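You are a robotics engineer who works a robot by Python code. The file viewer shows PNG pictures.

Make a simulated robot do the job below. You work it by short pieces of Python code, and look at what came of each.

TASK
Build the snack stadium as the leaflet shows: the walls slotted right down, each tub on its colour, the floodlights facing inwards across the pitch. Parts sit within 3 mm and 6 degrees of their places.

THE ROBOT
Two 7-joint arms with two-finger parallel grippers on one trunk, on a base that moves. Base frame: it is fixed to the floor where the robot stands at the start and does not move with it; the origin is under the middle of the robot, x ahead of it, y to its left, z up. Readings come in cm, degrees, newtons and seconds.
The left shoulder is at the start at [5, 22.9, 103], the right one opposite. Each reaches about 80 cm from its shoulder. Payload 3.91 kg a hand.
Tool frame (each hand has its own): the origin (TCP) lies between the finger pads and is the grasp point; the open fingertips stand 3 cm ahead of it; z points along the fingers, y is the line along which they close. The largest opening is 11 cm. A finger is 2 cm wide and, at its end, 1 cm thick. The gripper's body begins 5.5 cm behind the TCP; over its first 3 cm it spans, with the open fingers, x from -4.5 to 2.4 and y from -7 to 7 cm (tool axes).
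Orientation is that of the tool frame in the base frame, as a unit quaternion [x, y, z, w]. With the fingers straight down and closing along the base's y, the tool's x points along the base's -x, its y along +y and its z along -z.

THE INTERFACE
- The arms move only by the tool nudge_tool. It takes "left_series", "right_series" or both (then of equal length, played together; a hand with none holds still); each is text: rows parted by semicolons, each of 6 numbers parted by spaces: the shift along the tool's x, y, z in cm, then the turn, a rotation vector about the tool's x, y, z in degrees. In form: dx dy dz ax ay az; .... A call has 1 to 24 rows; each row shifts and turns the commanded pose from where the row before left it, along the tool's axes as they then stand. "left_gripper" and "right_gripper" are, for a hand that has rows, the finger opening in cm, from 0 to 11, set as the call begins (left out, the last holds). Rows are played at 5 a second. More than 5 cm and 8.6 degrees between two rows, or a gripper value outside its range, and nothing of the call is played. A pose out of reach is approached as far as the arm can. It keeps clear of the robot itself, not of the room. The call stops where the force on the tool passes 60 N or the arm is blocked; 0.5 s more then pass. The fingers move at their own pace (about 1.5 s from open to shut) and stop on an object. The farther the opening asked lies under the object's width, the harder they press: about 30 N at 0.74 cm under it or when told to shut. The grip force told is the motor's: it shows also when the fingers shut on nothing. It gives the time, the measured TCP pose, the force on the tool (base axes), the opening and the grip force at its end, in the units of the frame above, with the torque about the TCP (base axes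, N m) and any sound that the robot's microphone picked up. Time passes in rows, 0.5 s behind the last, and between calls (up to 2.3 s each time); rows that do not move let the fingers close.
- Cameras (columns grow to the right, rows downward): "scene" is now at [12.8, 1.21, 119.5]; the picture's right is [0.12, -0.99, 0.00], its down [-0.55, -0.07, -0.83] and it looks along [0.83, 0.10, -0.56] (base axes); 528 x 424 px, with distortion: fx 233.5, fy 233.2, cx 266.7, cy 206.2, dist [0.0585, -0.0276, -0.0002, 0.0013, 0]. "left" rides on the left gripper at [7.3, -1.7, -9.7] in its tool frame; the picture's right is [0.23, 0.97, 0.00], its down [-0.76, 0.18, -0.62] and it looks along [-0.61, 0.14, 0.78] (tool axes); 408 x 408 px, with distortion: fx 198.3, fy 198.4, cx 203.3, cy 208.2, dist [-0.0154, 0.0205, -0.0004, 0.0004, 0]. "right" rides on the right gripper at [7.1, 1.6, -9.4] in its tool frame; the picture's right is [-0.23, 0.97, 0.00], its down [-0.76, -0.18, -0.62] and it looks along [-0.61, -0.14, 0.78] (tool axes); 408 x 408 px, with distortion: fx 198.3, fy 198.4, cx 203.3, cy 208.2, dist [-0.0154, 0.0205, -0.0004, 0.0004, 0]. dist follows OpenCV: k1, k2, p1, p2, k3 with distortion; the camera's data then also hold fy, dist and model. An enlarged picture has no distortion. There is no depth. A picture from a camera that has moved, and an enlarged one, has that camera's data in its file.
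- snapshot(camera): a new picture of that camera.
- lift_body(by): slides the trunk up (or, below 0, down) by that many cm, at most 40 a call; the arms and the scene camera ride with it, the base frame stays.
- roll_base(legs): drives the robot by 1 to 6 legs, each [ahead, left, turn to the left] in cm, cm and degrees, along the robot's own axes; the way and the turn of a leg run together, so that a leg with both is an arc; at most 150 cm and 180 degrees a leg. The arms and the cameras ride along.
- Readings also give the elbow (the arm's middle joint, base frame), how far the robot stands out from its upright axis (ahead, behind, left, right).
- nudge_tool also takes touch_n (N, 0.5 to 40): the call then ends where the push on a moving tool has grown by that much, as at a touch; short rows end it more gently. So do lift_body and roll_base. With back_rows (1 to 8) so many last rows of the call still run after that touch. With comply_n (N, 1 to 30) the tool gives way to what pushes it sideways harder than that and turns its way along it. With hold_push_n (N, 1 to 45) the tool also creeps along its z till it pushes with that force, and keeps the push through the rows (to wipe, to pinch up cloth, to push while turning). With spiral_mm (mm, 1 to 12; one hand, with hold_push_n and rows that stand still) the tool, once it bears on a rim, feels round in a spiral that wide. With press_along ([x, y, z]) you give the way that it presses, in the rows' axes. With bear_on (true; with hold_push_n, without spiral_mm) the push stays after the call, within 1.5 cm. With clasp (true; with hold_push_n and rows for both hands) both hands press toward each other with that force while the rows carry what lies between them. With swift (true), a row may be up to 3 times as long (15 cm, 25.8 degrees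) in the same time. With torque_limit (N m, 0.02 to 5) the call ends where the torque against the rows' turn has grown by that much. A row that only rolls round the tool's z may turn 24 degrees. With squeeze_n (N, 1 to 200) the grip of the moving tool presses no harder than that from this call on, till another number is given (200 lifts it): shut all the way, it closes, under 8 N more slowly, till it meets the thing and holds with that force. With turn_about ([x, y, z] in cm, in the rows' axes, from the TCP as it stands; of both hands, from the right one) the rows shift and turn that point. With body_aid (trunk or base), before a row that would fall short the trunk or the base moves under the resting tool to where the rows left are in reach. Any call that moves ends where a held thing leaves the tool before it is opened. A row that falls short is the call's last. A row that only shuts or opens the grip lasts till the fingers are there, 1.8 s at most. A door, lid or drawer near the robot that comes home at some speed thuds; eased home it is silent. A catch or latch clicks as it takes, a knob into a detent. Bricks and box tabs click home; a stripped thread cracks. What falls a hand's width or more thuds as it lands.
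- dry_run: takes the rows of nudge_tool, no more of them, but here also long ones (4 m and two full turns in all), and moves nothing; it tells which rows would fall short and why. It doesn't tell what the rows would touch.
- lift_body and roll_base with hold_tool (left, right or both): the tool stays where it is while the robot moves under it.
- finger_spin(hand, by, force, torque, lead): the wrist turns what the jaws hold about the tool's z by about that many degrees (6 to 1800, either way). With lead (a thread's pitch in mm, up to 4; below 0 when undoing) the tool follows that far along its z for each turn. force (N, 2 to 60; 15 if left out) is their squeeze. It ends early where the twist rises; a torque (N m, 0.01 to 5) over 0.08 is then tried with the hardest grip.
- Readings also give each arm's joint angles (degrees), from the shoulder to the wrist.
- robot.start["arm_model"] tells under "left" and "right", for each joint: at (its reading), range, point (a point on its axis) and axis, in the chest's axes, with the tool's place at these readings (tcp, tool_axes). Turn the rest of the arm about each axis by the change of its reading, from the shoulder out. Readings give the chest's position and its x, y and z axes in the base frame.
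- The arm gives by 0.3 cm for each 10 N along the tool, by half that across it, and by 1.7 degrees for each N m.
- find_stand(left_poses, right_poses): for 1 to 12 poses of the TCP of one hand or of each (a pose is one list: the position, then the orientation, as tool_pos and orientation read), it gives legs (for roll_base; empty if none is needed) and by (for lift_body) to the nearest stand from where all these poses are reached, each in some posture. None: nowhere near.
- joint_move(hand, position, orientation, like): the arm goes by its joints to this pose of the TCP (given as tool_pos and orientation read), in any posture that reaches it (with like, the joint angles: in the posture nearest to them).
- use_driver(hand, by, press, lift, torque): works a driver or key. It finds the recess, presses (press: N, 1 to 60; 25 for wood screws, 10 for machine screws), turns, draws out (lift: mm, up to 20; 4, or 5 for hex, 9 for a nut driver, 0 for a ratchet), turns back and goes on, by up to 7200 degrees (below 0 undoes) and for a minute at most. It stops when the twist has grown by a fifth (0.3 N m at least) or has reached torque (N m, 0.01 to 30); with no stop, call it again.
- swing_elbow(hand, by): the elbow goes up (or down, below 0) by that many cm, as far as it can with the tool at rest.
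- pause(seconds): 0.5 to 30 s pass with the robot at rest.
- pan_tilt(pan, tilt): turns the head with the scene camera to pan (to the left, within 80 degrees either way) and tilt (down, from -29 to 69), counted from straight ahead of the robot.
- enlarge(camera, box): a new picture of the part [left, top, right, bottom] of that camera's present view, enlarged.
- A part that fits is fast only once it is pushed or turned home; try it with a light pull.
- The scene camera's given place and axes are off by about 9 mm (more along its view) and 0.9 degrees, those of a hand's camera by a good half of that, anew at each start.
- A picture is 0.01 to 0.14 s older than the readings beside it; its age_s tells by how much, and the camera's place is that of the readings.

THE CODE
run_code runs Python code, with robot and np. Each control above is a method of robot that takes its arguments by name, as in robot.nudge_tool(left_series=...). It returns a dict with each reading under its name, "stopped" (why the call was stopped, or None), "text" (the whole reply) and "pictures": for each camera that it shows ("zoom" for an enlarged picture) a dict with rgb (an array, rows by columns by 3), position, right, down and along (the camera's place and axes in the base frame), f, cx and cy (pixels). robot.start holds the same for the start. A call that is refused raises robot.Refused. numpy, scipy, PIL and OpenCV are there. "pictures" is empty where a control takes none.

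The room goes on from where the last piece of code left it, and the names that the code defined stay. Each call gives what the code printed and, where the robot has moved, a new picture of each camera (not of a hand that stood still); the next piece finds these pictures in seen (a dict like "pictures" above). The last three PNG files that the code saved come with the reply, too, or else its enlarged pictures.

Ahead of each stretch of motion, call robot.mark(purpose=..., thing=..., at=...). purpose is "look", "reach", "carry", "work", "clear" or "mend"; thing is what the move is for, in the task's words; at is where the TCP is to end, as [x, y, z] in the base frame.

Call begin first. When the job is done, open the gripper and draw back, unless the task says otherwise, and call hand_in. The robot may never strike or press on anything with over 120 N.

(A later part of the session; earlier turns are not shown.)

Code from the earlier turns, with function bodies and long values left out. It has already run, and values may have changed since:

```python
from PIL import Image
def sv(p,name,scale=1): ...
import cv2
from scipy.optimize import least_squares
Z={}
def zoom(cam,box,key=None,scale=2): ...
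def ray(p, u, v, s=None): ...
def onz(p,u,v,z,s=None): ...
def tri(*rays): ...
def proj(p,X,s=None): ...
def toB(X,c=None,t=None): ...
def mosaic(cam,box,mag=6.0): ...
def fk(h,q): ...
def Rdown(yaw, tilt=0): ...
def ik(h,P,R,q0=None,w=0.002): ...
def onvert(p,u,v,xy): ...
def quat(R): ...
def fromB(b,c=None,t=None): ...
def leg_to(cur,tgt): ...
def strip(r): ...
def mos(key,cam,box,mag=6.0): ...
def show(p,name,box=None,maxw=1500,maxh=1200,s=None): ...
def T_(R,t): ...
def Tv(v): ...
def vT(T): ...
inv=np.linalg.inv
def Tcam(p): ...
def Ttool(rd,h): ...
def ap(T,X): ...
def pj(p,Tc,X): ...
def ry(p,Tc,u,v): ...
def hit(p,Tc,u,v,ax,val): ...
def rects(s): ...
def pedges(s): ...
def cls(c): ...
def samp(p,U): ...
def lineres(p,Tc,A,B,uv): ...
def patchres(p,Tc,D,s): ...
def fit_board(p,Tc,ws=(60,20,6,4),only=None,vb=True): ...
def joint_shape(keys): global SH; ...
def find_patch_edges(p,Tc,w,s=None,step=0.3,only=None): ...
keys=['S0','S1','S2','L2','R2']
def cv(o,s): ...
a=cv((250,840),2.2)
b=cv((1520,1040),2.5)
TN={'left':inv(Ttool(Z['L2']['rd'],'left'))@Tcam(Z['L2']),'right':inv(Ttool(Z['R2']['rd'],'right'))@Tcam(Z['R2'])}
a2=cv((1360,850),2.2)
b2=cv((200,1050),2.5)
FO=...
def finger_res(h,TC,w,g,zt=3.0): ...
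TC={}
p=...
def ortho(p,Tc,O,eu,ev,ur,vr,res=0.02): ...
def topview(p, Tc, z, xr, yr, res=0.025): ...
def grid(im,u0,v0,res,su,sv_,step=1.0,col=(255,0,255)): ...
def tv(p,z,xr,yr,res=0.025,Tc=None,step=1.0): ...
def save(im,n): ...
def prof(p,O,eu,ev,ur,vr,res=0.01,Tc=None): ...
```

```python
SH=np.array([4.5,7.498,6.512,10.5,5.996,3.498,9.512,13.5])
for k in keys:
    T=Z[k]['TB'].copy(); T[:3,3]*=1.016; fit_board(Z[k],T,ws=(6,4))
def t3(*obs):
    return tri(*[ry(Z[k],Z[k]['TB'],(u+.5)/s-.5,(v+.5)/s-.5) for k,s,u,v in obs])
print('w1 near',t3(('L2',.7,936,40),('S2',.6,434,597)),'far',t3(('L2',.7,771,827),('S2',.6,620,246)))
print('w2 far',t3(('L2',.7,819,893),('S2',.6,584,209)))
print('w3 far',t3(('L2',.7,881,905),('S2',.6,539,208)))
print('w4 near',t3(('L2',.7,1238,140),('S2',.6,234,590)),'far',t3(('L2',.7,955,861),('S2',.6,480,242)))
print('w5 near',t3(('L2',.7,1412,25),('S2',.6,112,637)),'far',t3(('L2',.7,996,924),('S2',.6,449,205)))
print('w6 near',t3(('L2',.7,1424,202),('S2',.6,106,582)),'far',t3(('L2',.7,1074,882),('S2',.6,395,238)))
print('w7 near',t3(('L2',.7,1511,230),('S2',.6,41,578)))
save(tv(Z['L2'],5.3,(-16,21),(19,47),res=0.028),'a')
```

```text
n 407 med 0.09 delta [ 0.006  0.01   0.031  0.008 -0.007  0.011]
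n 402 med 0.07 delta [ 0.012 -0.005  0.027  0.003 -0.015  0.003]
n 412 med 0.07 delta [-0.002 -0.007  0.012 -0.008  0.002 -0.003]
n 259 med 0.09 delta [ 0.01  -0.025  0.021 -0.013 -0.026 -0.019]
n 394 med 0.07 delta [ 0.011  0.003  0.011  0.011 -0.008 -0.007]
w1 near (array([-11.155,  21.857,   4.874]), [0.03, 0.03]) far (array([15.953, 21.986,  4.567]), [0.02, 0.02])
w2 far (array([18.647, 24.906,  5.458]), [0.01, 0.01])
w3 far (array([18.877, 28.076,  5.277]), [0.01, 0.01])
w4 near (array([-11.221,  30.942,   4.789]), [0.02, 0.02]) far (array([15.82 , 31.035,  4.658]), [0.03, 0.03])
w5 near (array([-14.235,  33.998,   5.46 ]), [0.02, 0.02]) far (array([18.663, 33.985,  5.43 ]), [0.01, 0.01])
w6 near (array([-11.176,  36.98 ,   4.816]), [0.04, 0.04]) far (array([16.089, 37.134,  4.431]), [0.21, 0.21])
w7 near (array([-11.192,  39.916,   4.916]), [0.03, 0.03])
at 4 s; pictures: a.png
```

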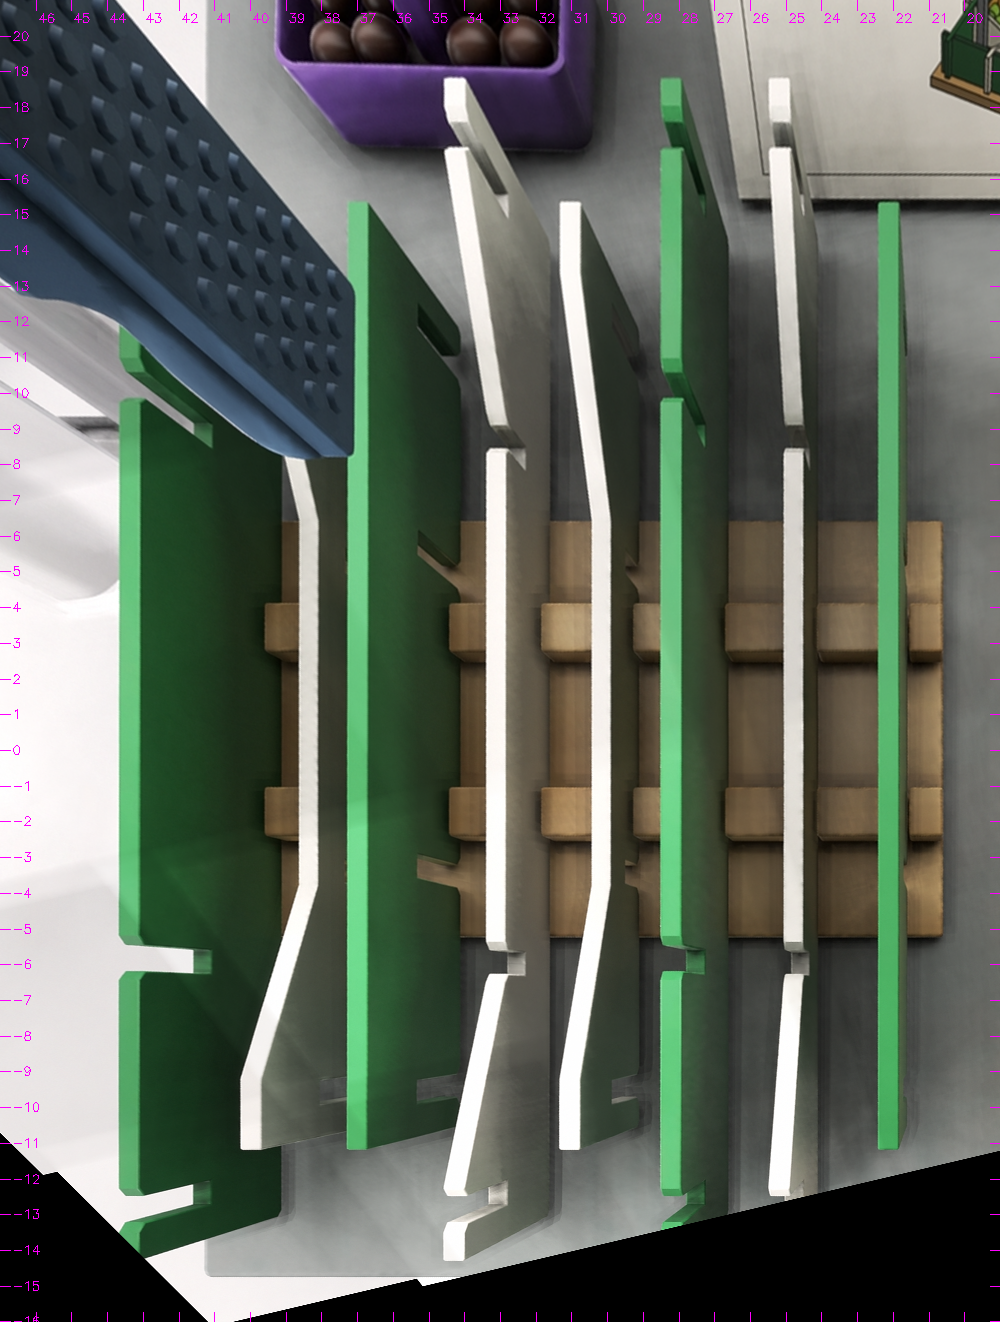

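```python
def sidey(p,y,xr,zr,res=0.02,Tc=None,step=1.0):
    im,us,vs=ortho(p,p['TB'] if Tc is None else Tc,[0,y,0],[1,0,0],[0,0,-1],xr,(-zr[1],-zr[0]),res); return grid(im,xr[0],zr[1],res,1,-1,step)
def sidex(p,x,yr,zr,res=0.02,Tc=None,step=1.0):
    im,us,vs=ortho(p,p['TB'] if Tc is None else Tc,[x,0,0],[0,-1,0],[0,0,-1],(-yr[1],-yr[0]),(-zr[1],-zr[0]),res); return grid(im,yr[1],zr[1],res,-1,-1,step)
xr=(-15.5,20.5);zr=(-2,6.5)
save(np.vstack([sidey(Z['S2'],y,xr,zr) for y in (21.92,24.92,27.95)]),'a')
save(np.vstack([sidey(Z['L2'],y,xr,zr) for y in (30.95,33.95,42.95)]),'b')
save(np.vstack([sidey(Z['S2'],y,xr,zr) for y in (30.95,33.95,42.95)]),'c')
```

```text
at 4 s; pictures: a.png, b.png, c.png
```

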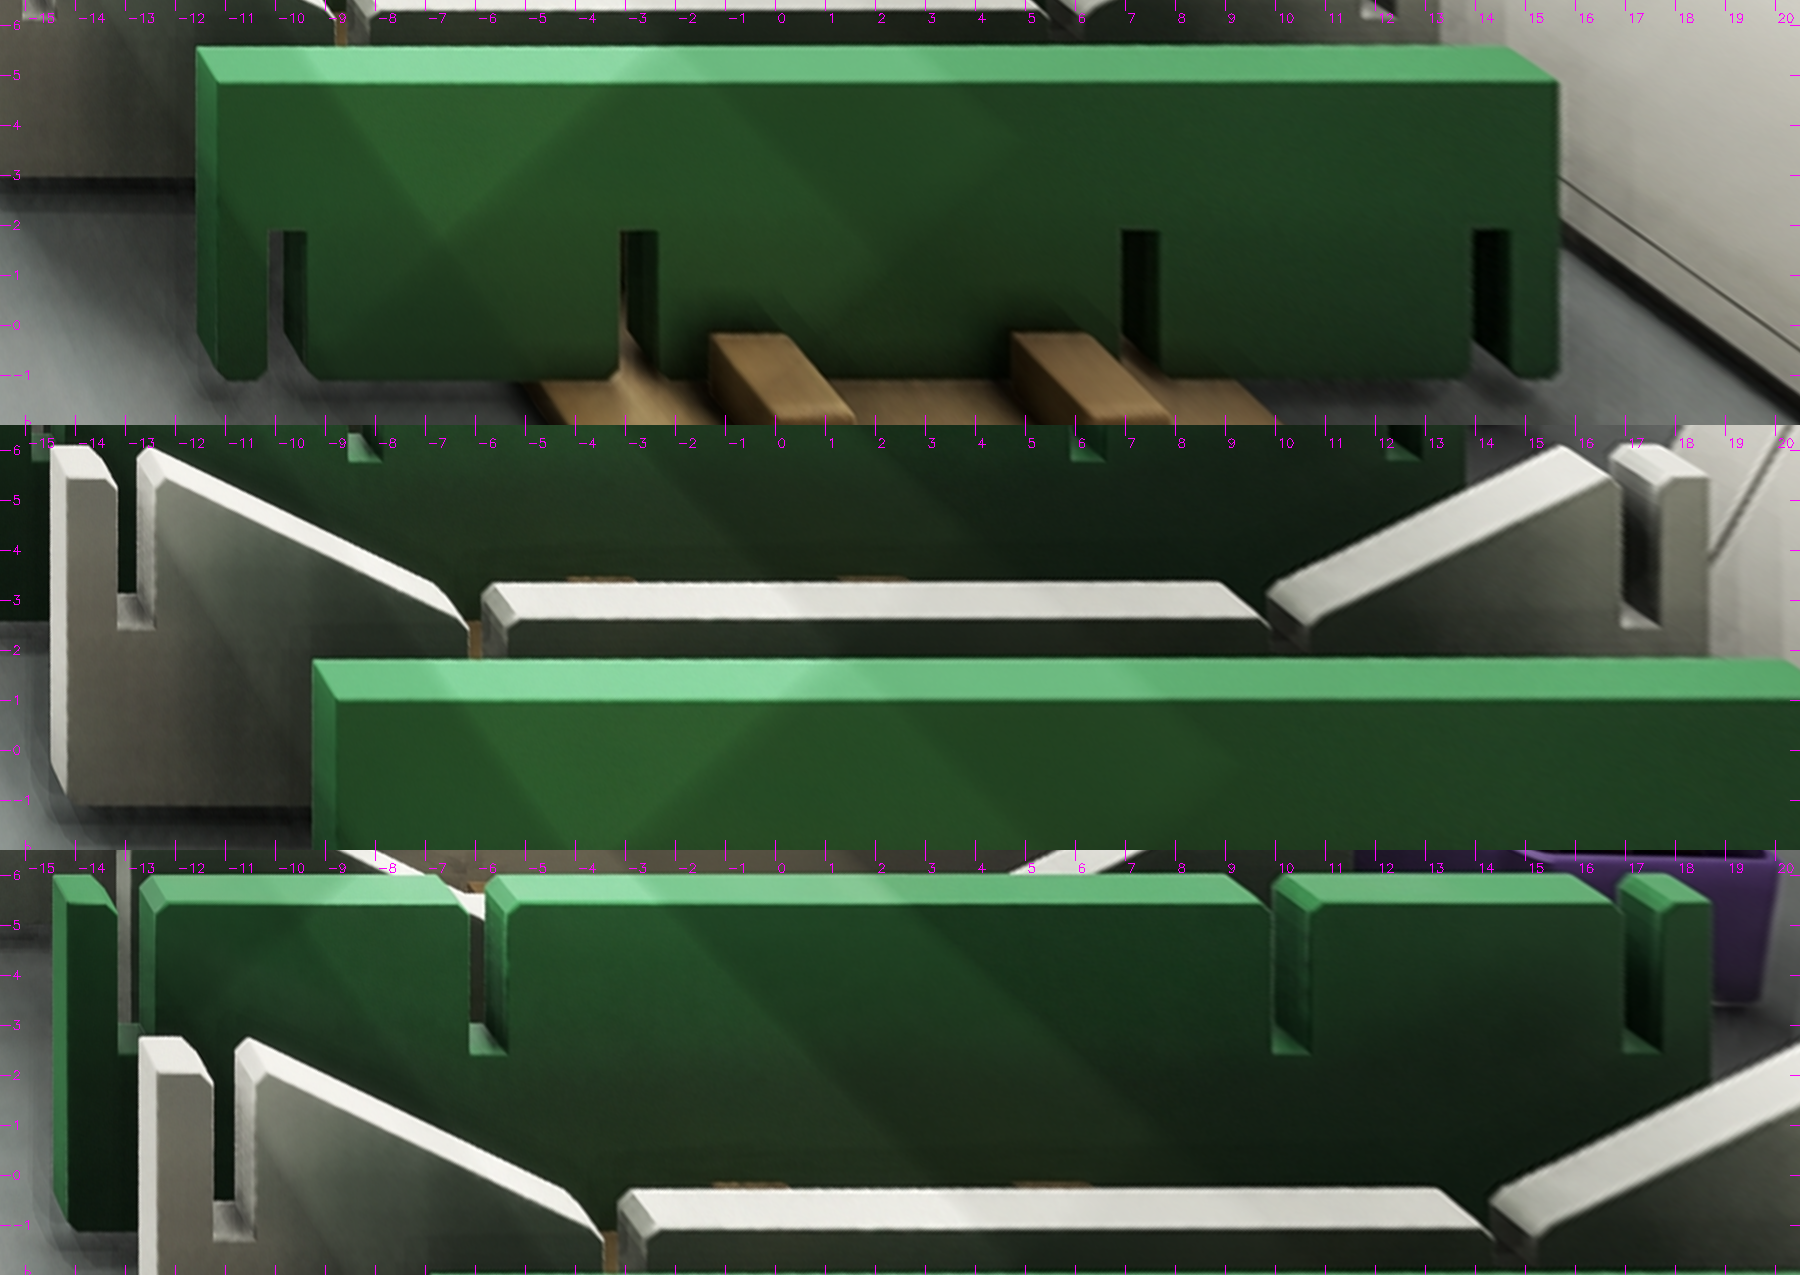

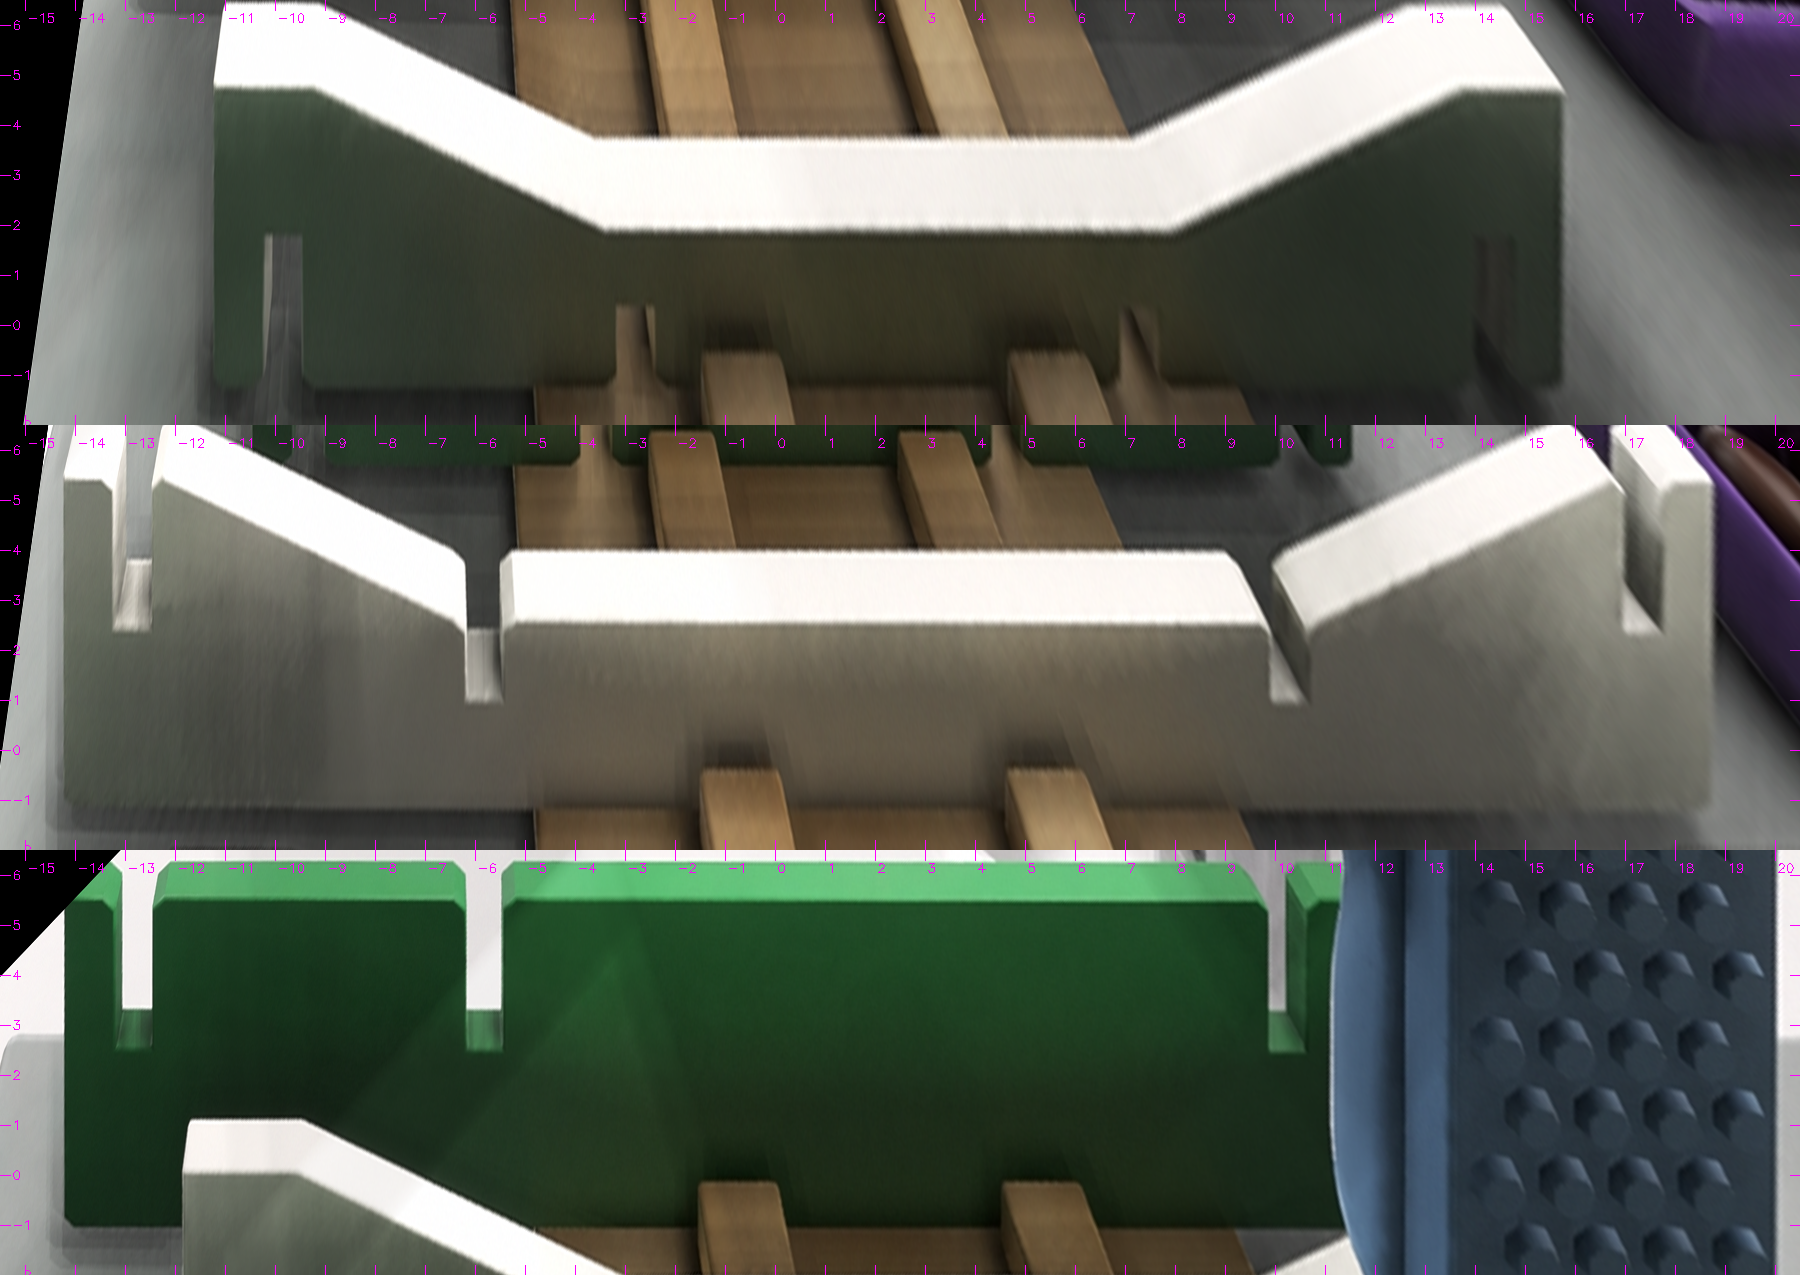

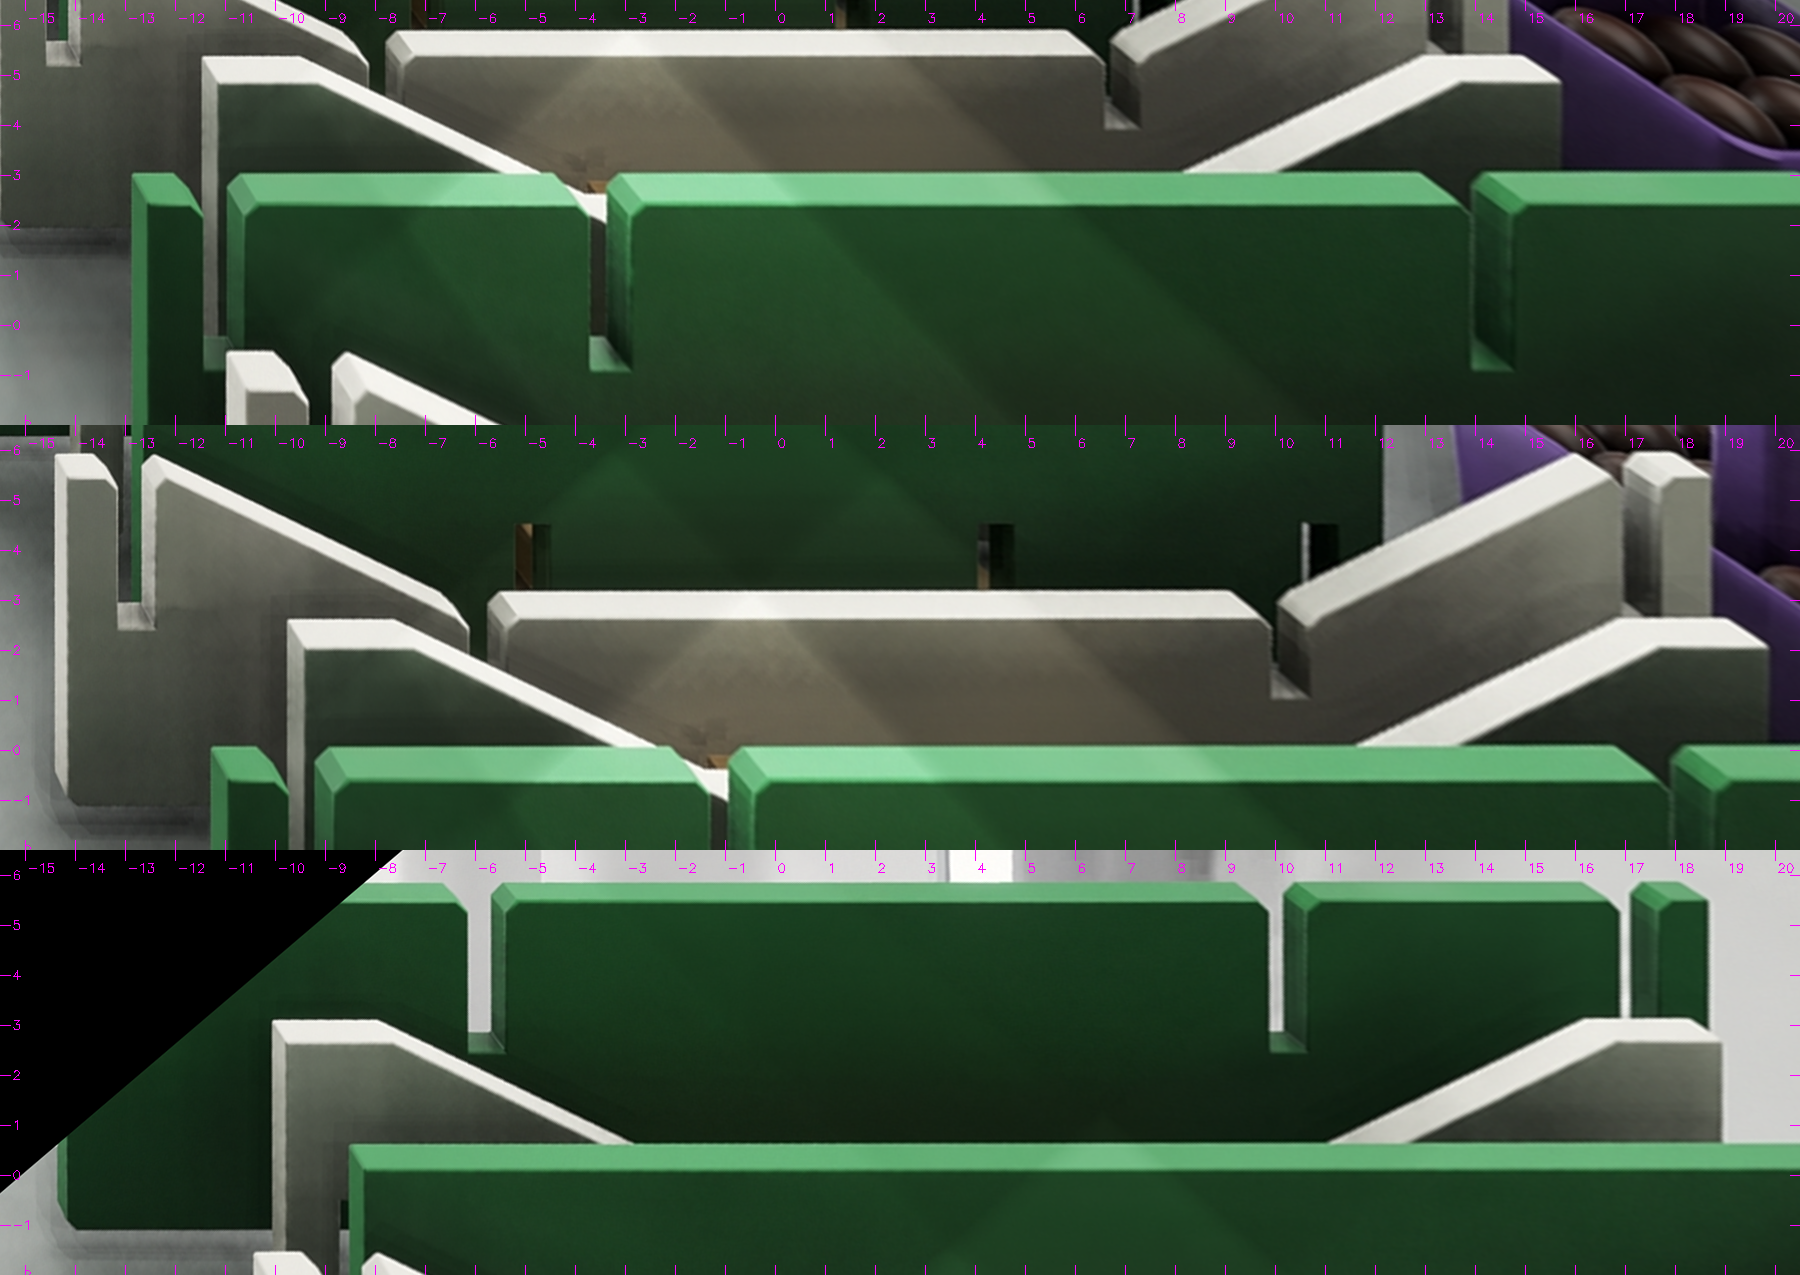

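```python
p=Z['L2']
ims=[]
for x in (0.95,0.6,0.3):
    im,us,vs=ortho(p,TC['left'],[x,0,0],[0,1,0],[0,0,1],(-8.5,-4.5),(-5.5,3.8),0.01); ims.append(grid(im,-8.5,-5.5,0.01,1,1,0.5))
save(np.hstack(ims),'a')
z=zoom('scene',[85,0,173,80],'b',2.5)
z=zoom('scene',[305,0,393,95],'c',2.5)
```

```text
at 4 s; pictures: a.png, b.png, c.png
```

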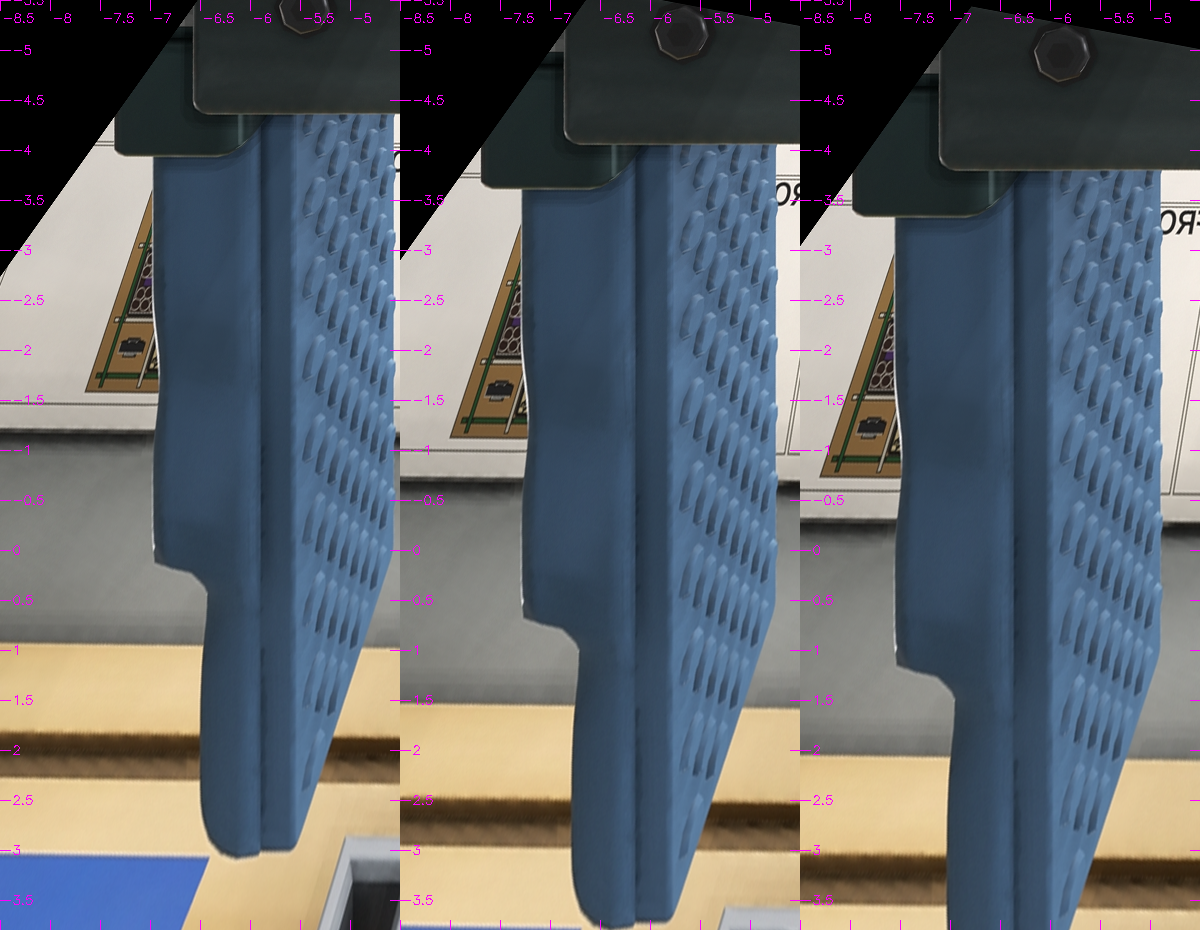

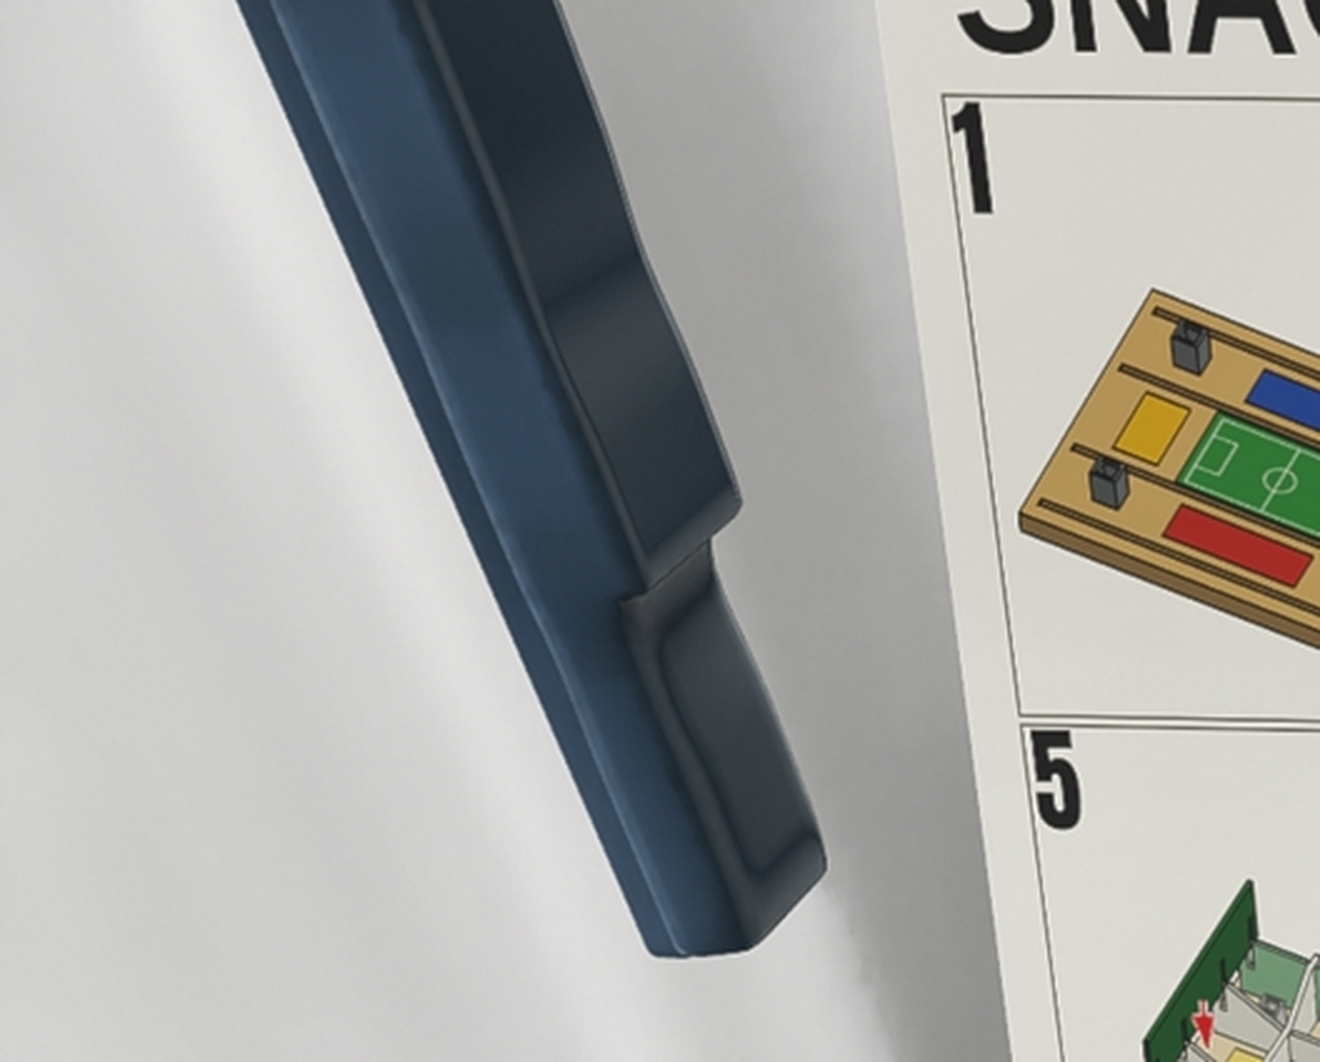

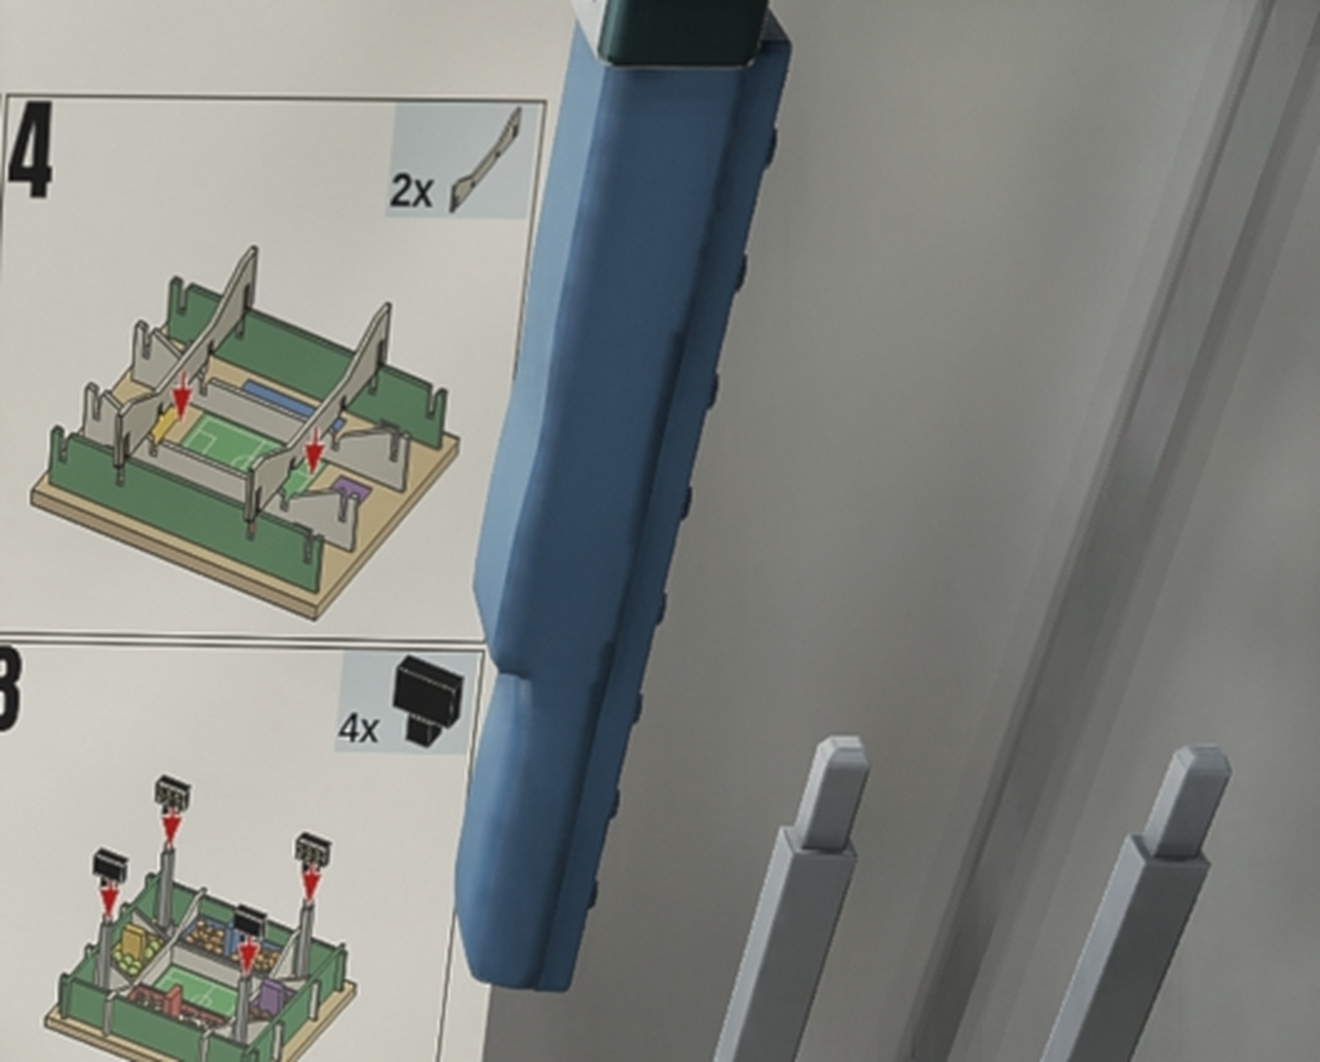

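```python
def prism(poly,t):
    # poly: (u,w) counter-clockwise seen from -v; local axes x=u, y=v, z=w
    P=np.array(poly,float); n=len(P)
    if np.sum(P[:,0]*np.roll(P[:,1],-1)-np.roll(P[:,0],-1)*P[:,1])<0: P=P[::-1]
    F=np.c_[P[:,0],np.full(n,-t/2),P[:,1]]; K=F+[0,t,0]
    d=np.roll(P,-1,0)-P; N=np.c_[d[:,1],np.zeros(n),-d[:,0]]; N/=np.linalg.norm(N,axis=1)[:,None]
    faces=[(F,np.array([0,-1.,0])),(K,np.array([0,1.,0]))]+[(np.array([F[i],F[(i+1)%n],K[(i+1)%n],K[i]]),N[i]) for i in range(n)]
    E=[]
    for i in range(n):
        j=(i+1)%n
        E+=[(F[i],F[j],[0,-1,0],N[i]),(K[i],K[j],[0,1,0],N[i]),(F[i],K[i],N[i-1],N[i])]
    return dict(faces=faces,E=np.array(E,float))
def boxm(x0,x1,y0,y1,z0,z1):
    return shiftm(prism([(x0,z0),(x1,z0),(x1,z1),(x0,z1)],y1-y0),Tv([0,(y0+y1)/2,0,0,0,0]))
def shiftm(m,T):
    E=m['E'].copy(); E[:,:2]=ap(T,E[:,:2]); E[:,2:]=E[:,2:]@T[:3,:3].T
    return dict(faces=[(ap(T,P),T[:3,:3]@n) for P,n in m['faces']],E=E)
def joinm(*ms): return dict(faces=sum([m['faces'] for m in ms],[]),E=np.concatenate([m['E'] for m in ms]))
WP=dict(t=0.6,LL=16.42,HL=6.58,sw=0.38,sL=3.55,mL=3.76,smL=2.15,LC=13.42,HC=5.98,sC=3.02,mC=3.17,smC=1.62,c1=5.7,c2=11.4,ch=0.2)
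def wallm(kind,P=None):
    g=dict(WP); g.update(P or {}); c=g['ch']; s=g['sw']
    if kind[1]=='L':
        L,H=g['LL'],g['HL']; m,sm=(g['mL'],g['smL']) if kind[0]=='W' else (H,g['sL'])
        half=[(L-c,0),(L,c),(L,H),(15+s+c,H),(15+s,H-c),(15+s,g['sL']),(15-s,g['sL']),(15-s,H-c),(15-s-c,H),(8+s+c,m),(8+s,m-c),(8+s,sm),(8-s,sm),(8-s,m-c),(8-s-c,m)]
    else:
        L,H=g['LC'],g['HC']; sm=g['smC'] if kind[0]=='W' else g['sC']
        half=[(5-s-c,0),(5-s,c),(5-s,sm),(5+s,sm),(5+s,c),(5+s+c,0),(12-s-c,0),(12-s,c),(12-s,g['sC']),(12+s,g['sC']),(12+s,c),(12+s+c,0),(L-c,0),(L,c),(L,H)]
        if kind[0]=='W': half+=[(g['c2'],H),(g['c1'],g['mC'])]
    return prism(half+[(-u,w) for u,w in half[::-1]],g['t'])
def zbuf(p,Tc,objs,ds=2):
    H,W=p['rgb'].shape[:2]; H//=ds;W//=ds; zb=np.full((H,W),1e9,np.float32); Ti=inv(Tc); f=p['f']/ds;cx=(p['cx']+.5)/ds-.5;cy=(p['cy']+.5)/ds-.5
    for m,T in objs:
        TT=Ti@T
        for P,n in m['faces']:
            Q=ap(TT,P); nn=TT[:3,:3]@n; d=nn@Q[0]
            if d>=0: continue
            if Q[:,2].min()<0.5:
                if Q[:,2].max()<0.5: continue
                o=[]
                for i in range(len(Q)):
                    a_,b_=Q[i],Q[(i+1)%len(Q)]
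                    if a_[2]>=0.5: o.append(a_)
                    if (a_[2]>=0.5)!=(b_[2]>=0.5): o.append(a_+(b_-a_)*(0.5-a_[2])/(b_[2]-a_[2]))
                Q=np.array(o)
            uv=Q[:,:2]/Q[:,2:]*f+[cx,cy]
            x0,y0=np.maximum(np.floor(uv.min(0)),0).astype(int); x1,y1=np.minimum(np.ceil(uv.max(0))+1,[W,H]).astype(int)
            if x1<=x0 or y1<=y0: continue
            mk=np.zeros((y1-y0,x1-x0),np.uint8); cv2.fillPoly(mk,[np.round((uv-[x0,y0])*16).astype(np.int32)],1,shift=4)
            den=nn[0]*((np.arange(x0,x1)-cx)/f)[None]+nn[1]*((np.arange(y0,y1)-cy)/f)[:,None]+nn[2]
            z=np.clip(d/np.minimum(den,-1e-6),Q[:,2].min(),Q[:,2].max())
            sub=zb[y0:y1,x0:x1]; np.minimum(sub,np.where(mk>0,z,1e9),out=sub)
    return zb
def vis_samples(p,Tc,m,T,zb=None,step=0.15,minlen=0.35,ds=2,tol=0.35):
    E=m['E']; o=ap(inv(T),Tc[:3,3]); out=[]; H,W=p['rgb'].shape[:2]; TT=inv(Tc)@T
    for i,(A,B,n1,n2) in enumerate(E):
        Ln=np.linalg.norm(B-A)
        if Ln<minlen: continue
        n=max(2,int(Ln/step)); e=min(0.1/Ln,0.3); X=A+(B-A)*np.linspace(e,1-e,n)[:,None]
        v=o-X; v/=np.linalg.norm(v,axis=1)[:,None]; f1=v@n1; f2=v@n2
        ok=(f1>0.02)|(f2>0.02)
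        if np.cross(n1,n2)@(B-A)*0>0: pass
        C=ap(TT,X); ok&=C[:,2]>1
        if not ok.any(): continue
        uv=C[:,:2]/np.maximum(C[:,2:],.1)*p['f']+[p['cx'],p['cy']]
        ok&=(uv[:,0]>10)&(uv[:,0]<W-10)&(uv[:,1]>10)&(uv[:,1]<H-10)
        if not ok.any(): continue
        X,uv,C,f1,f2=X[ok],uv[ok],C[ok],f1[ok],f2[ok]
        C2=ap(TT,X+(B-A)/Ln*0.01); d=C2[:,:2]/C2[:,2:]*p['f']+[p['cx'],p['cy']]-uv; d/=np.linalg.norm(d,axis=1)[:,None]+1e-12
        iu=(uv/ds).astype(int); ok=np.ones(len(X),bool)
        if zb is not None:
            zz=np.stack([zb[np.clip(iu[:,1]+a_,0,zb.shape[0]-1),np.clip(iu[:,0]+b_,0,zb.shape[1]-1)] for a_ in(-2,0,2) for b_ in(-2,0,2)],1)
            ok=(zz.min(1)>C[:,2]-max(tol,0.9))&(zb[np.clip(iu[:,1],0,zb.shape[0]-1),np.clip(iu[:,0],0,zb.shape[1]-1)]>C[:,2]-tol)
        if 'mask' in p: ok&=p['mask'][uv[:,1].astype(int),uv[:,0].astype(int)]
        for k in np.where(ok)[0]: out.append((i,*uv[k],-d[k,1],d[k,0],min(f1[k],f2[k])))
    return np.array(out).reshape(-1,6)
def edge_search(p,S,w,thr=3.0):
    if len(S)==0: return np.zeros((0,4))
    ts=np.arange(-w-2,w+2.01,0.5); U=S[:,None,1:3]+ts[None,:,None]*S[:,None,3:5]; tg=np.stack([S[:,4],-S[:,3]],1)[:,None]
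    c=(samp(p,U)+samp(p,U+tg*1.2)+samp(p,U-tg*1.2))/3
    g=np.linalg.norm(c[:,2:]-c[:,:-2],axis=2); t=ts[1:-1]
    pk=(g[:,1:-1]>=g[:,:-2])&(g[:,1:-1]>g[:,2:])&(np.abs(t[1:-1])<=w)
    sc=np.where(pk,np.sqrt(g[:,1:-1])*np.exp(-0.5*(t[1:-1]/(0.8*w))**2),0); i=sc.argmax(1)+1; r=np.arange(len(S))
    gm=g[r,i]; den=g[r,i-1]-2*gm+g[r,i+1]; tt=t[i]+0.5*0.5*(g[r,i-1]-g[r,i+1])/np.minimum(den,-1e-6)
    ok=(sc.max(1)>0)&(gm>thr)
    return np.c_[S[:,0],S[:,1:3]+tt[:,None]*S[:,3:5],gm][ok]
def objres(p,Tc,m,T,D):
    if len(D)==0: return np.zeros(0)
    i=D[:,0].astype(int); return lineres(p,inv(T)@Tc,m['E'][i,0],m['E'][i,1],D[:,1:3])*np.clip(D[:,3]/12,0.3,1)
def overlay(p,Tc,objs,occ=(),col=(255,0,255),box=None,name='a',s=None,maxw=1600,maxh=1250,margin=40):
    zb=zbuf(p,Tc,list(objs)+list(occ)); S=np.concatenate([vis_samples(p,Tc,m,T,zb,step=0.12,minlen=0.1) for m,T in objs])
    H,W=p['rgb'].shape[:2]
    if box is None: box=(max(S[:,1].min()-margin,0),max(S[:,2].min()-margin,0),min(S[:,1].max()+margin,W),min(S[:,2].max()+margin,H))
    l,t,r_,b=[int(v) for v in box]; im=p['rgb'][t:b,l:r_]
    if s is None: s=min(maxw/im.shape[1],maxh/im.shape[0],4)
    im=cv2.resize(im,None,fx=s,fy=s,interpolation=cv2.INTER_CUBIC if s>1 else cv2.INTER_AREA)
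    for q in S: cv2.circle(im,(int(round(((q[1]-l+.5)*s-.5)*16)),int(round(((q[2]-t+.5)*s-.5)*16))),16,col,-1,cv2.LINE_AA,4)
    if name: save(im,name); print(name,'origin',l,t,'scale',round(s,4))
    return im
KIND=['GC','WL','GL','WC','WL','GC','WC','GL']
WT=[Tv([2.26,22.23+3*i,-1.12,0,0,0]) for i in range(8)]
def handm(gap):
    g=gap/2+0.05
    ms=[boxm(-4.5,2.4,-6.2,6.2,-12,-5.4)]
    for s_ in(1,-1):
        a_=sorted([s_*g,s_*(g+1.0)]); b_=sorted([s_*g,s_*(g+1.5)]); c_=sorted([s_*g,s_*(g+2.0)])
        ms+=[boxm(-1,1,*a_,0.2,3.05),boxm(-1.05,1.05,*b_,-4,0.2),boxm(-1.3,1.3,*c_,-5.5,-3.8)]
    return joinm(*ms)
occ={'L2':[(handm(11),Z['L2']['TB']@inv(TC['left']))],'S2':[],'S0':[(handm(11),Z['S0']['TB']@inv(Tcam(Z['S0']))@Ttool(robot.start,'left'))]}
pk_=['t','LL','HL','sw','sL','mL','smL','LC','HC','sC','mC','smC','c1','c2']
for w in (5,3,2):
    ms={k:wallm(k) for k in set(KIND)}; DD={}
    for k in occ:
        p=Z[k]; zb=zbuf(p,p['TB'],[(ms[KIND[i]],WT[i]) for i in range(8)]+occ[k])
        for i in range(8): DD[k,i]=edge_search(p,vis_samples(p,p['TB'],ms[KIND[i]],WT[i],zb),w)
    def f(x):
        P={n:WP[n]+x[j] for j,n in enumerate(pk_)}; ms={k:wallm(k,P) for k in set(KIND)}; y=x[len(pk_):]
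        out=[objres(Z[k],Z[k]['TB']@(Tv(y[-6:]) if k=='L2' else np.eye(4)),ms[KIND[i]],WT[i]@Tv([y[4*i],y[4*i+1],y[32],y[4*i+2],0,y[4*i+3]]),DD[k,i]) for (k,i) in DD]
        return np.concatenate(out+[x*2,y[-6:]*100])
    sol=least_squares(f,np.zeros(len(pk_)+39),loss='cauchy',f_scale=0.5,max_nfev=15); y=sol.x[len(pk_):]
    for j,n in enumerate(pk_): WP[n]+=sol.x[j]
    for i in range(8): WT[i]=WT[i]@Tv([y[4*i],y[4*i+1],y[32],y[4*i+2],0,y[4*i+3]])
    print(len(sol.fun),np.median(np.abs(sol.fun)),y[-6:])
print({k:round(float(v),3) for k,v in WP.items()})
for i in range(8): print(KIND[i],vT(WT[i]))
WM={k:wallm(k) for k in set(KIND)}
overlay(Z['S2'],Z['S2']['TB'],[(WM[KIND[i]],WT[i]) for i in range(8)]);
```

```text
12584 0.22174117145064176 [ 0.016 -0.11  -0.041 -0.093 -0.063 -0.098]
11641 0.20063767308728614 [-0.03  -0.124  0.001 -0.107 -0.003 -0.047]
10253 0.21189087471526924 [-0.026 -0.056  0.009  0.001 -0.018  0.014]
{'t': 0.587, 'LL': 16.382, 'HL': 6.54, 'sw': 0.379, 'sL': 3.523, 'mL': 3.74, 'smL': 2.12, 'LC': 13.375, 'HC': 5.938, 'sC': 2.995, 'mC': 3.154, 'smC': 1.399, 'c1': 5.638, 'c2': 11.387, 'ch': 0.2}
GC [ 2.13  22.102 -0.935  0.    -0.     0.06 ]
WL [ 2.13  25.097 -0.935  0.086  0.     0.063]
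GL [ 2.127 28.088 -0.935  0.081  0.     0.051]
WC [ 2.129 31.095 -0.935  0.14   0.     0.049]
WL [ 2.132 34.078 -0.935  0.081  0.     0.07 ]
GC [ 2.134 37.084 -0.935  0.066  0.     0.062]
WC [ 2.129 40.09  -0.935  0.251  0.     0.06 ]
GL [ 2.11  43.08  -0.935  0.335  0.     0.093]
a origin 0 293 scale 1.3312
at 4 s; pictures: a.png
```

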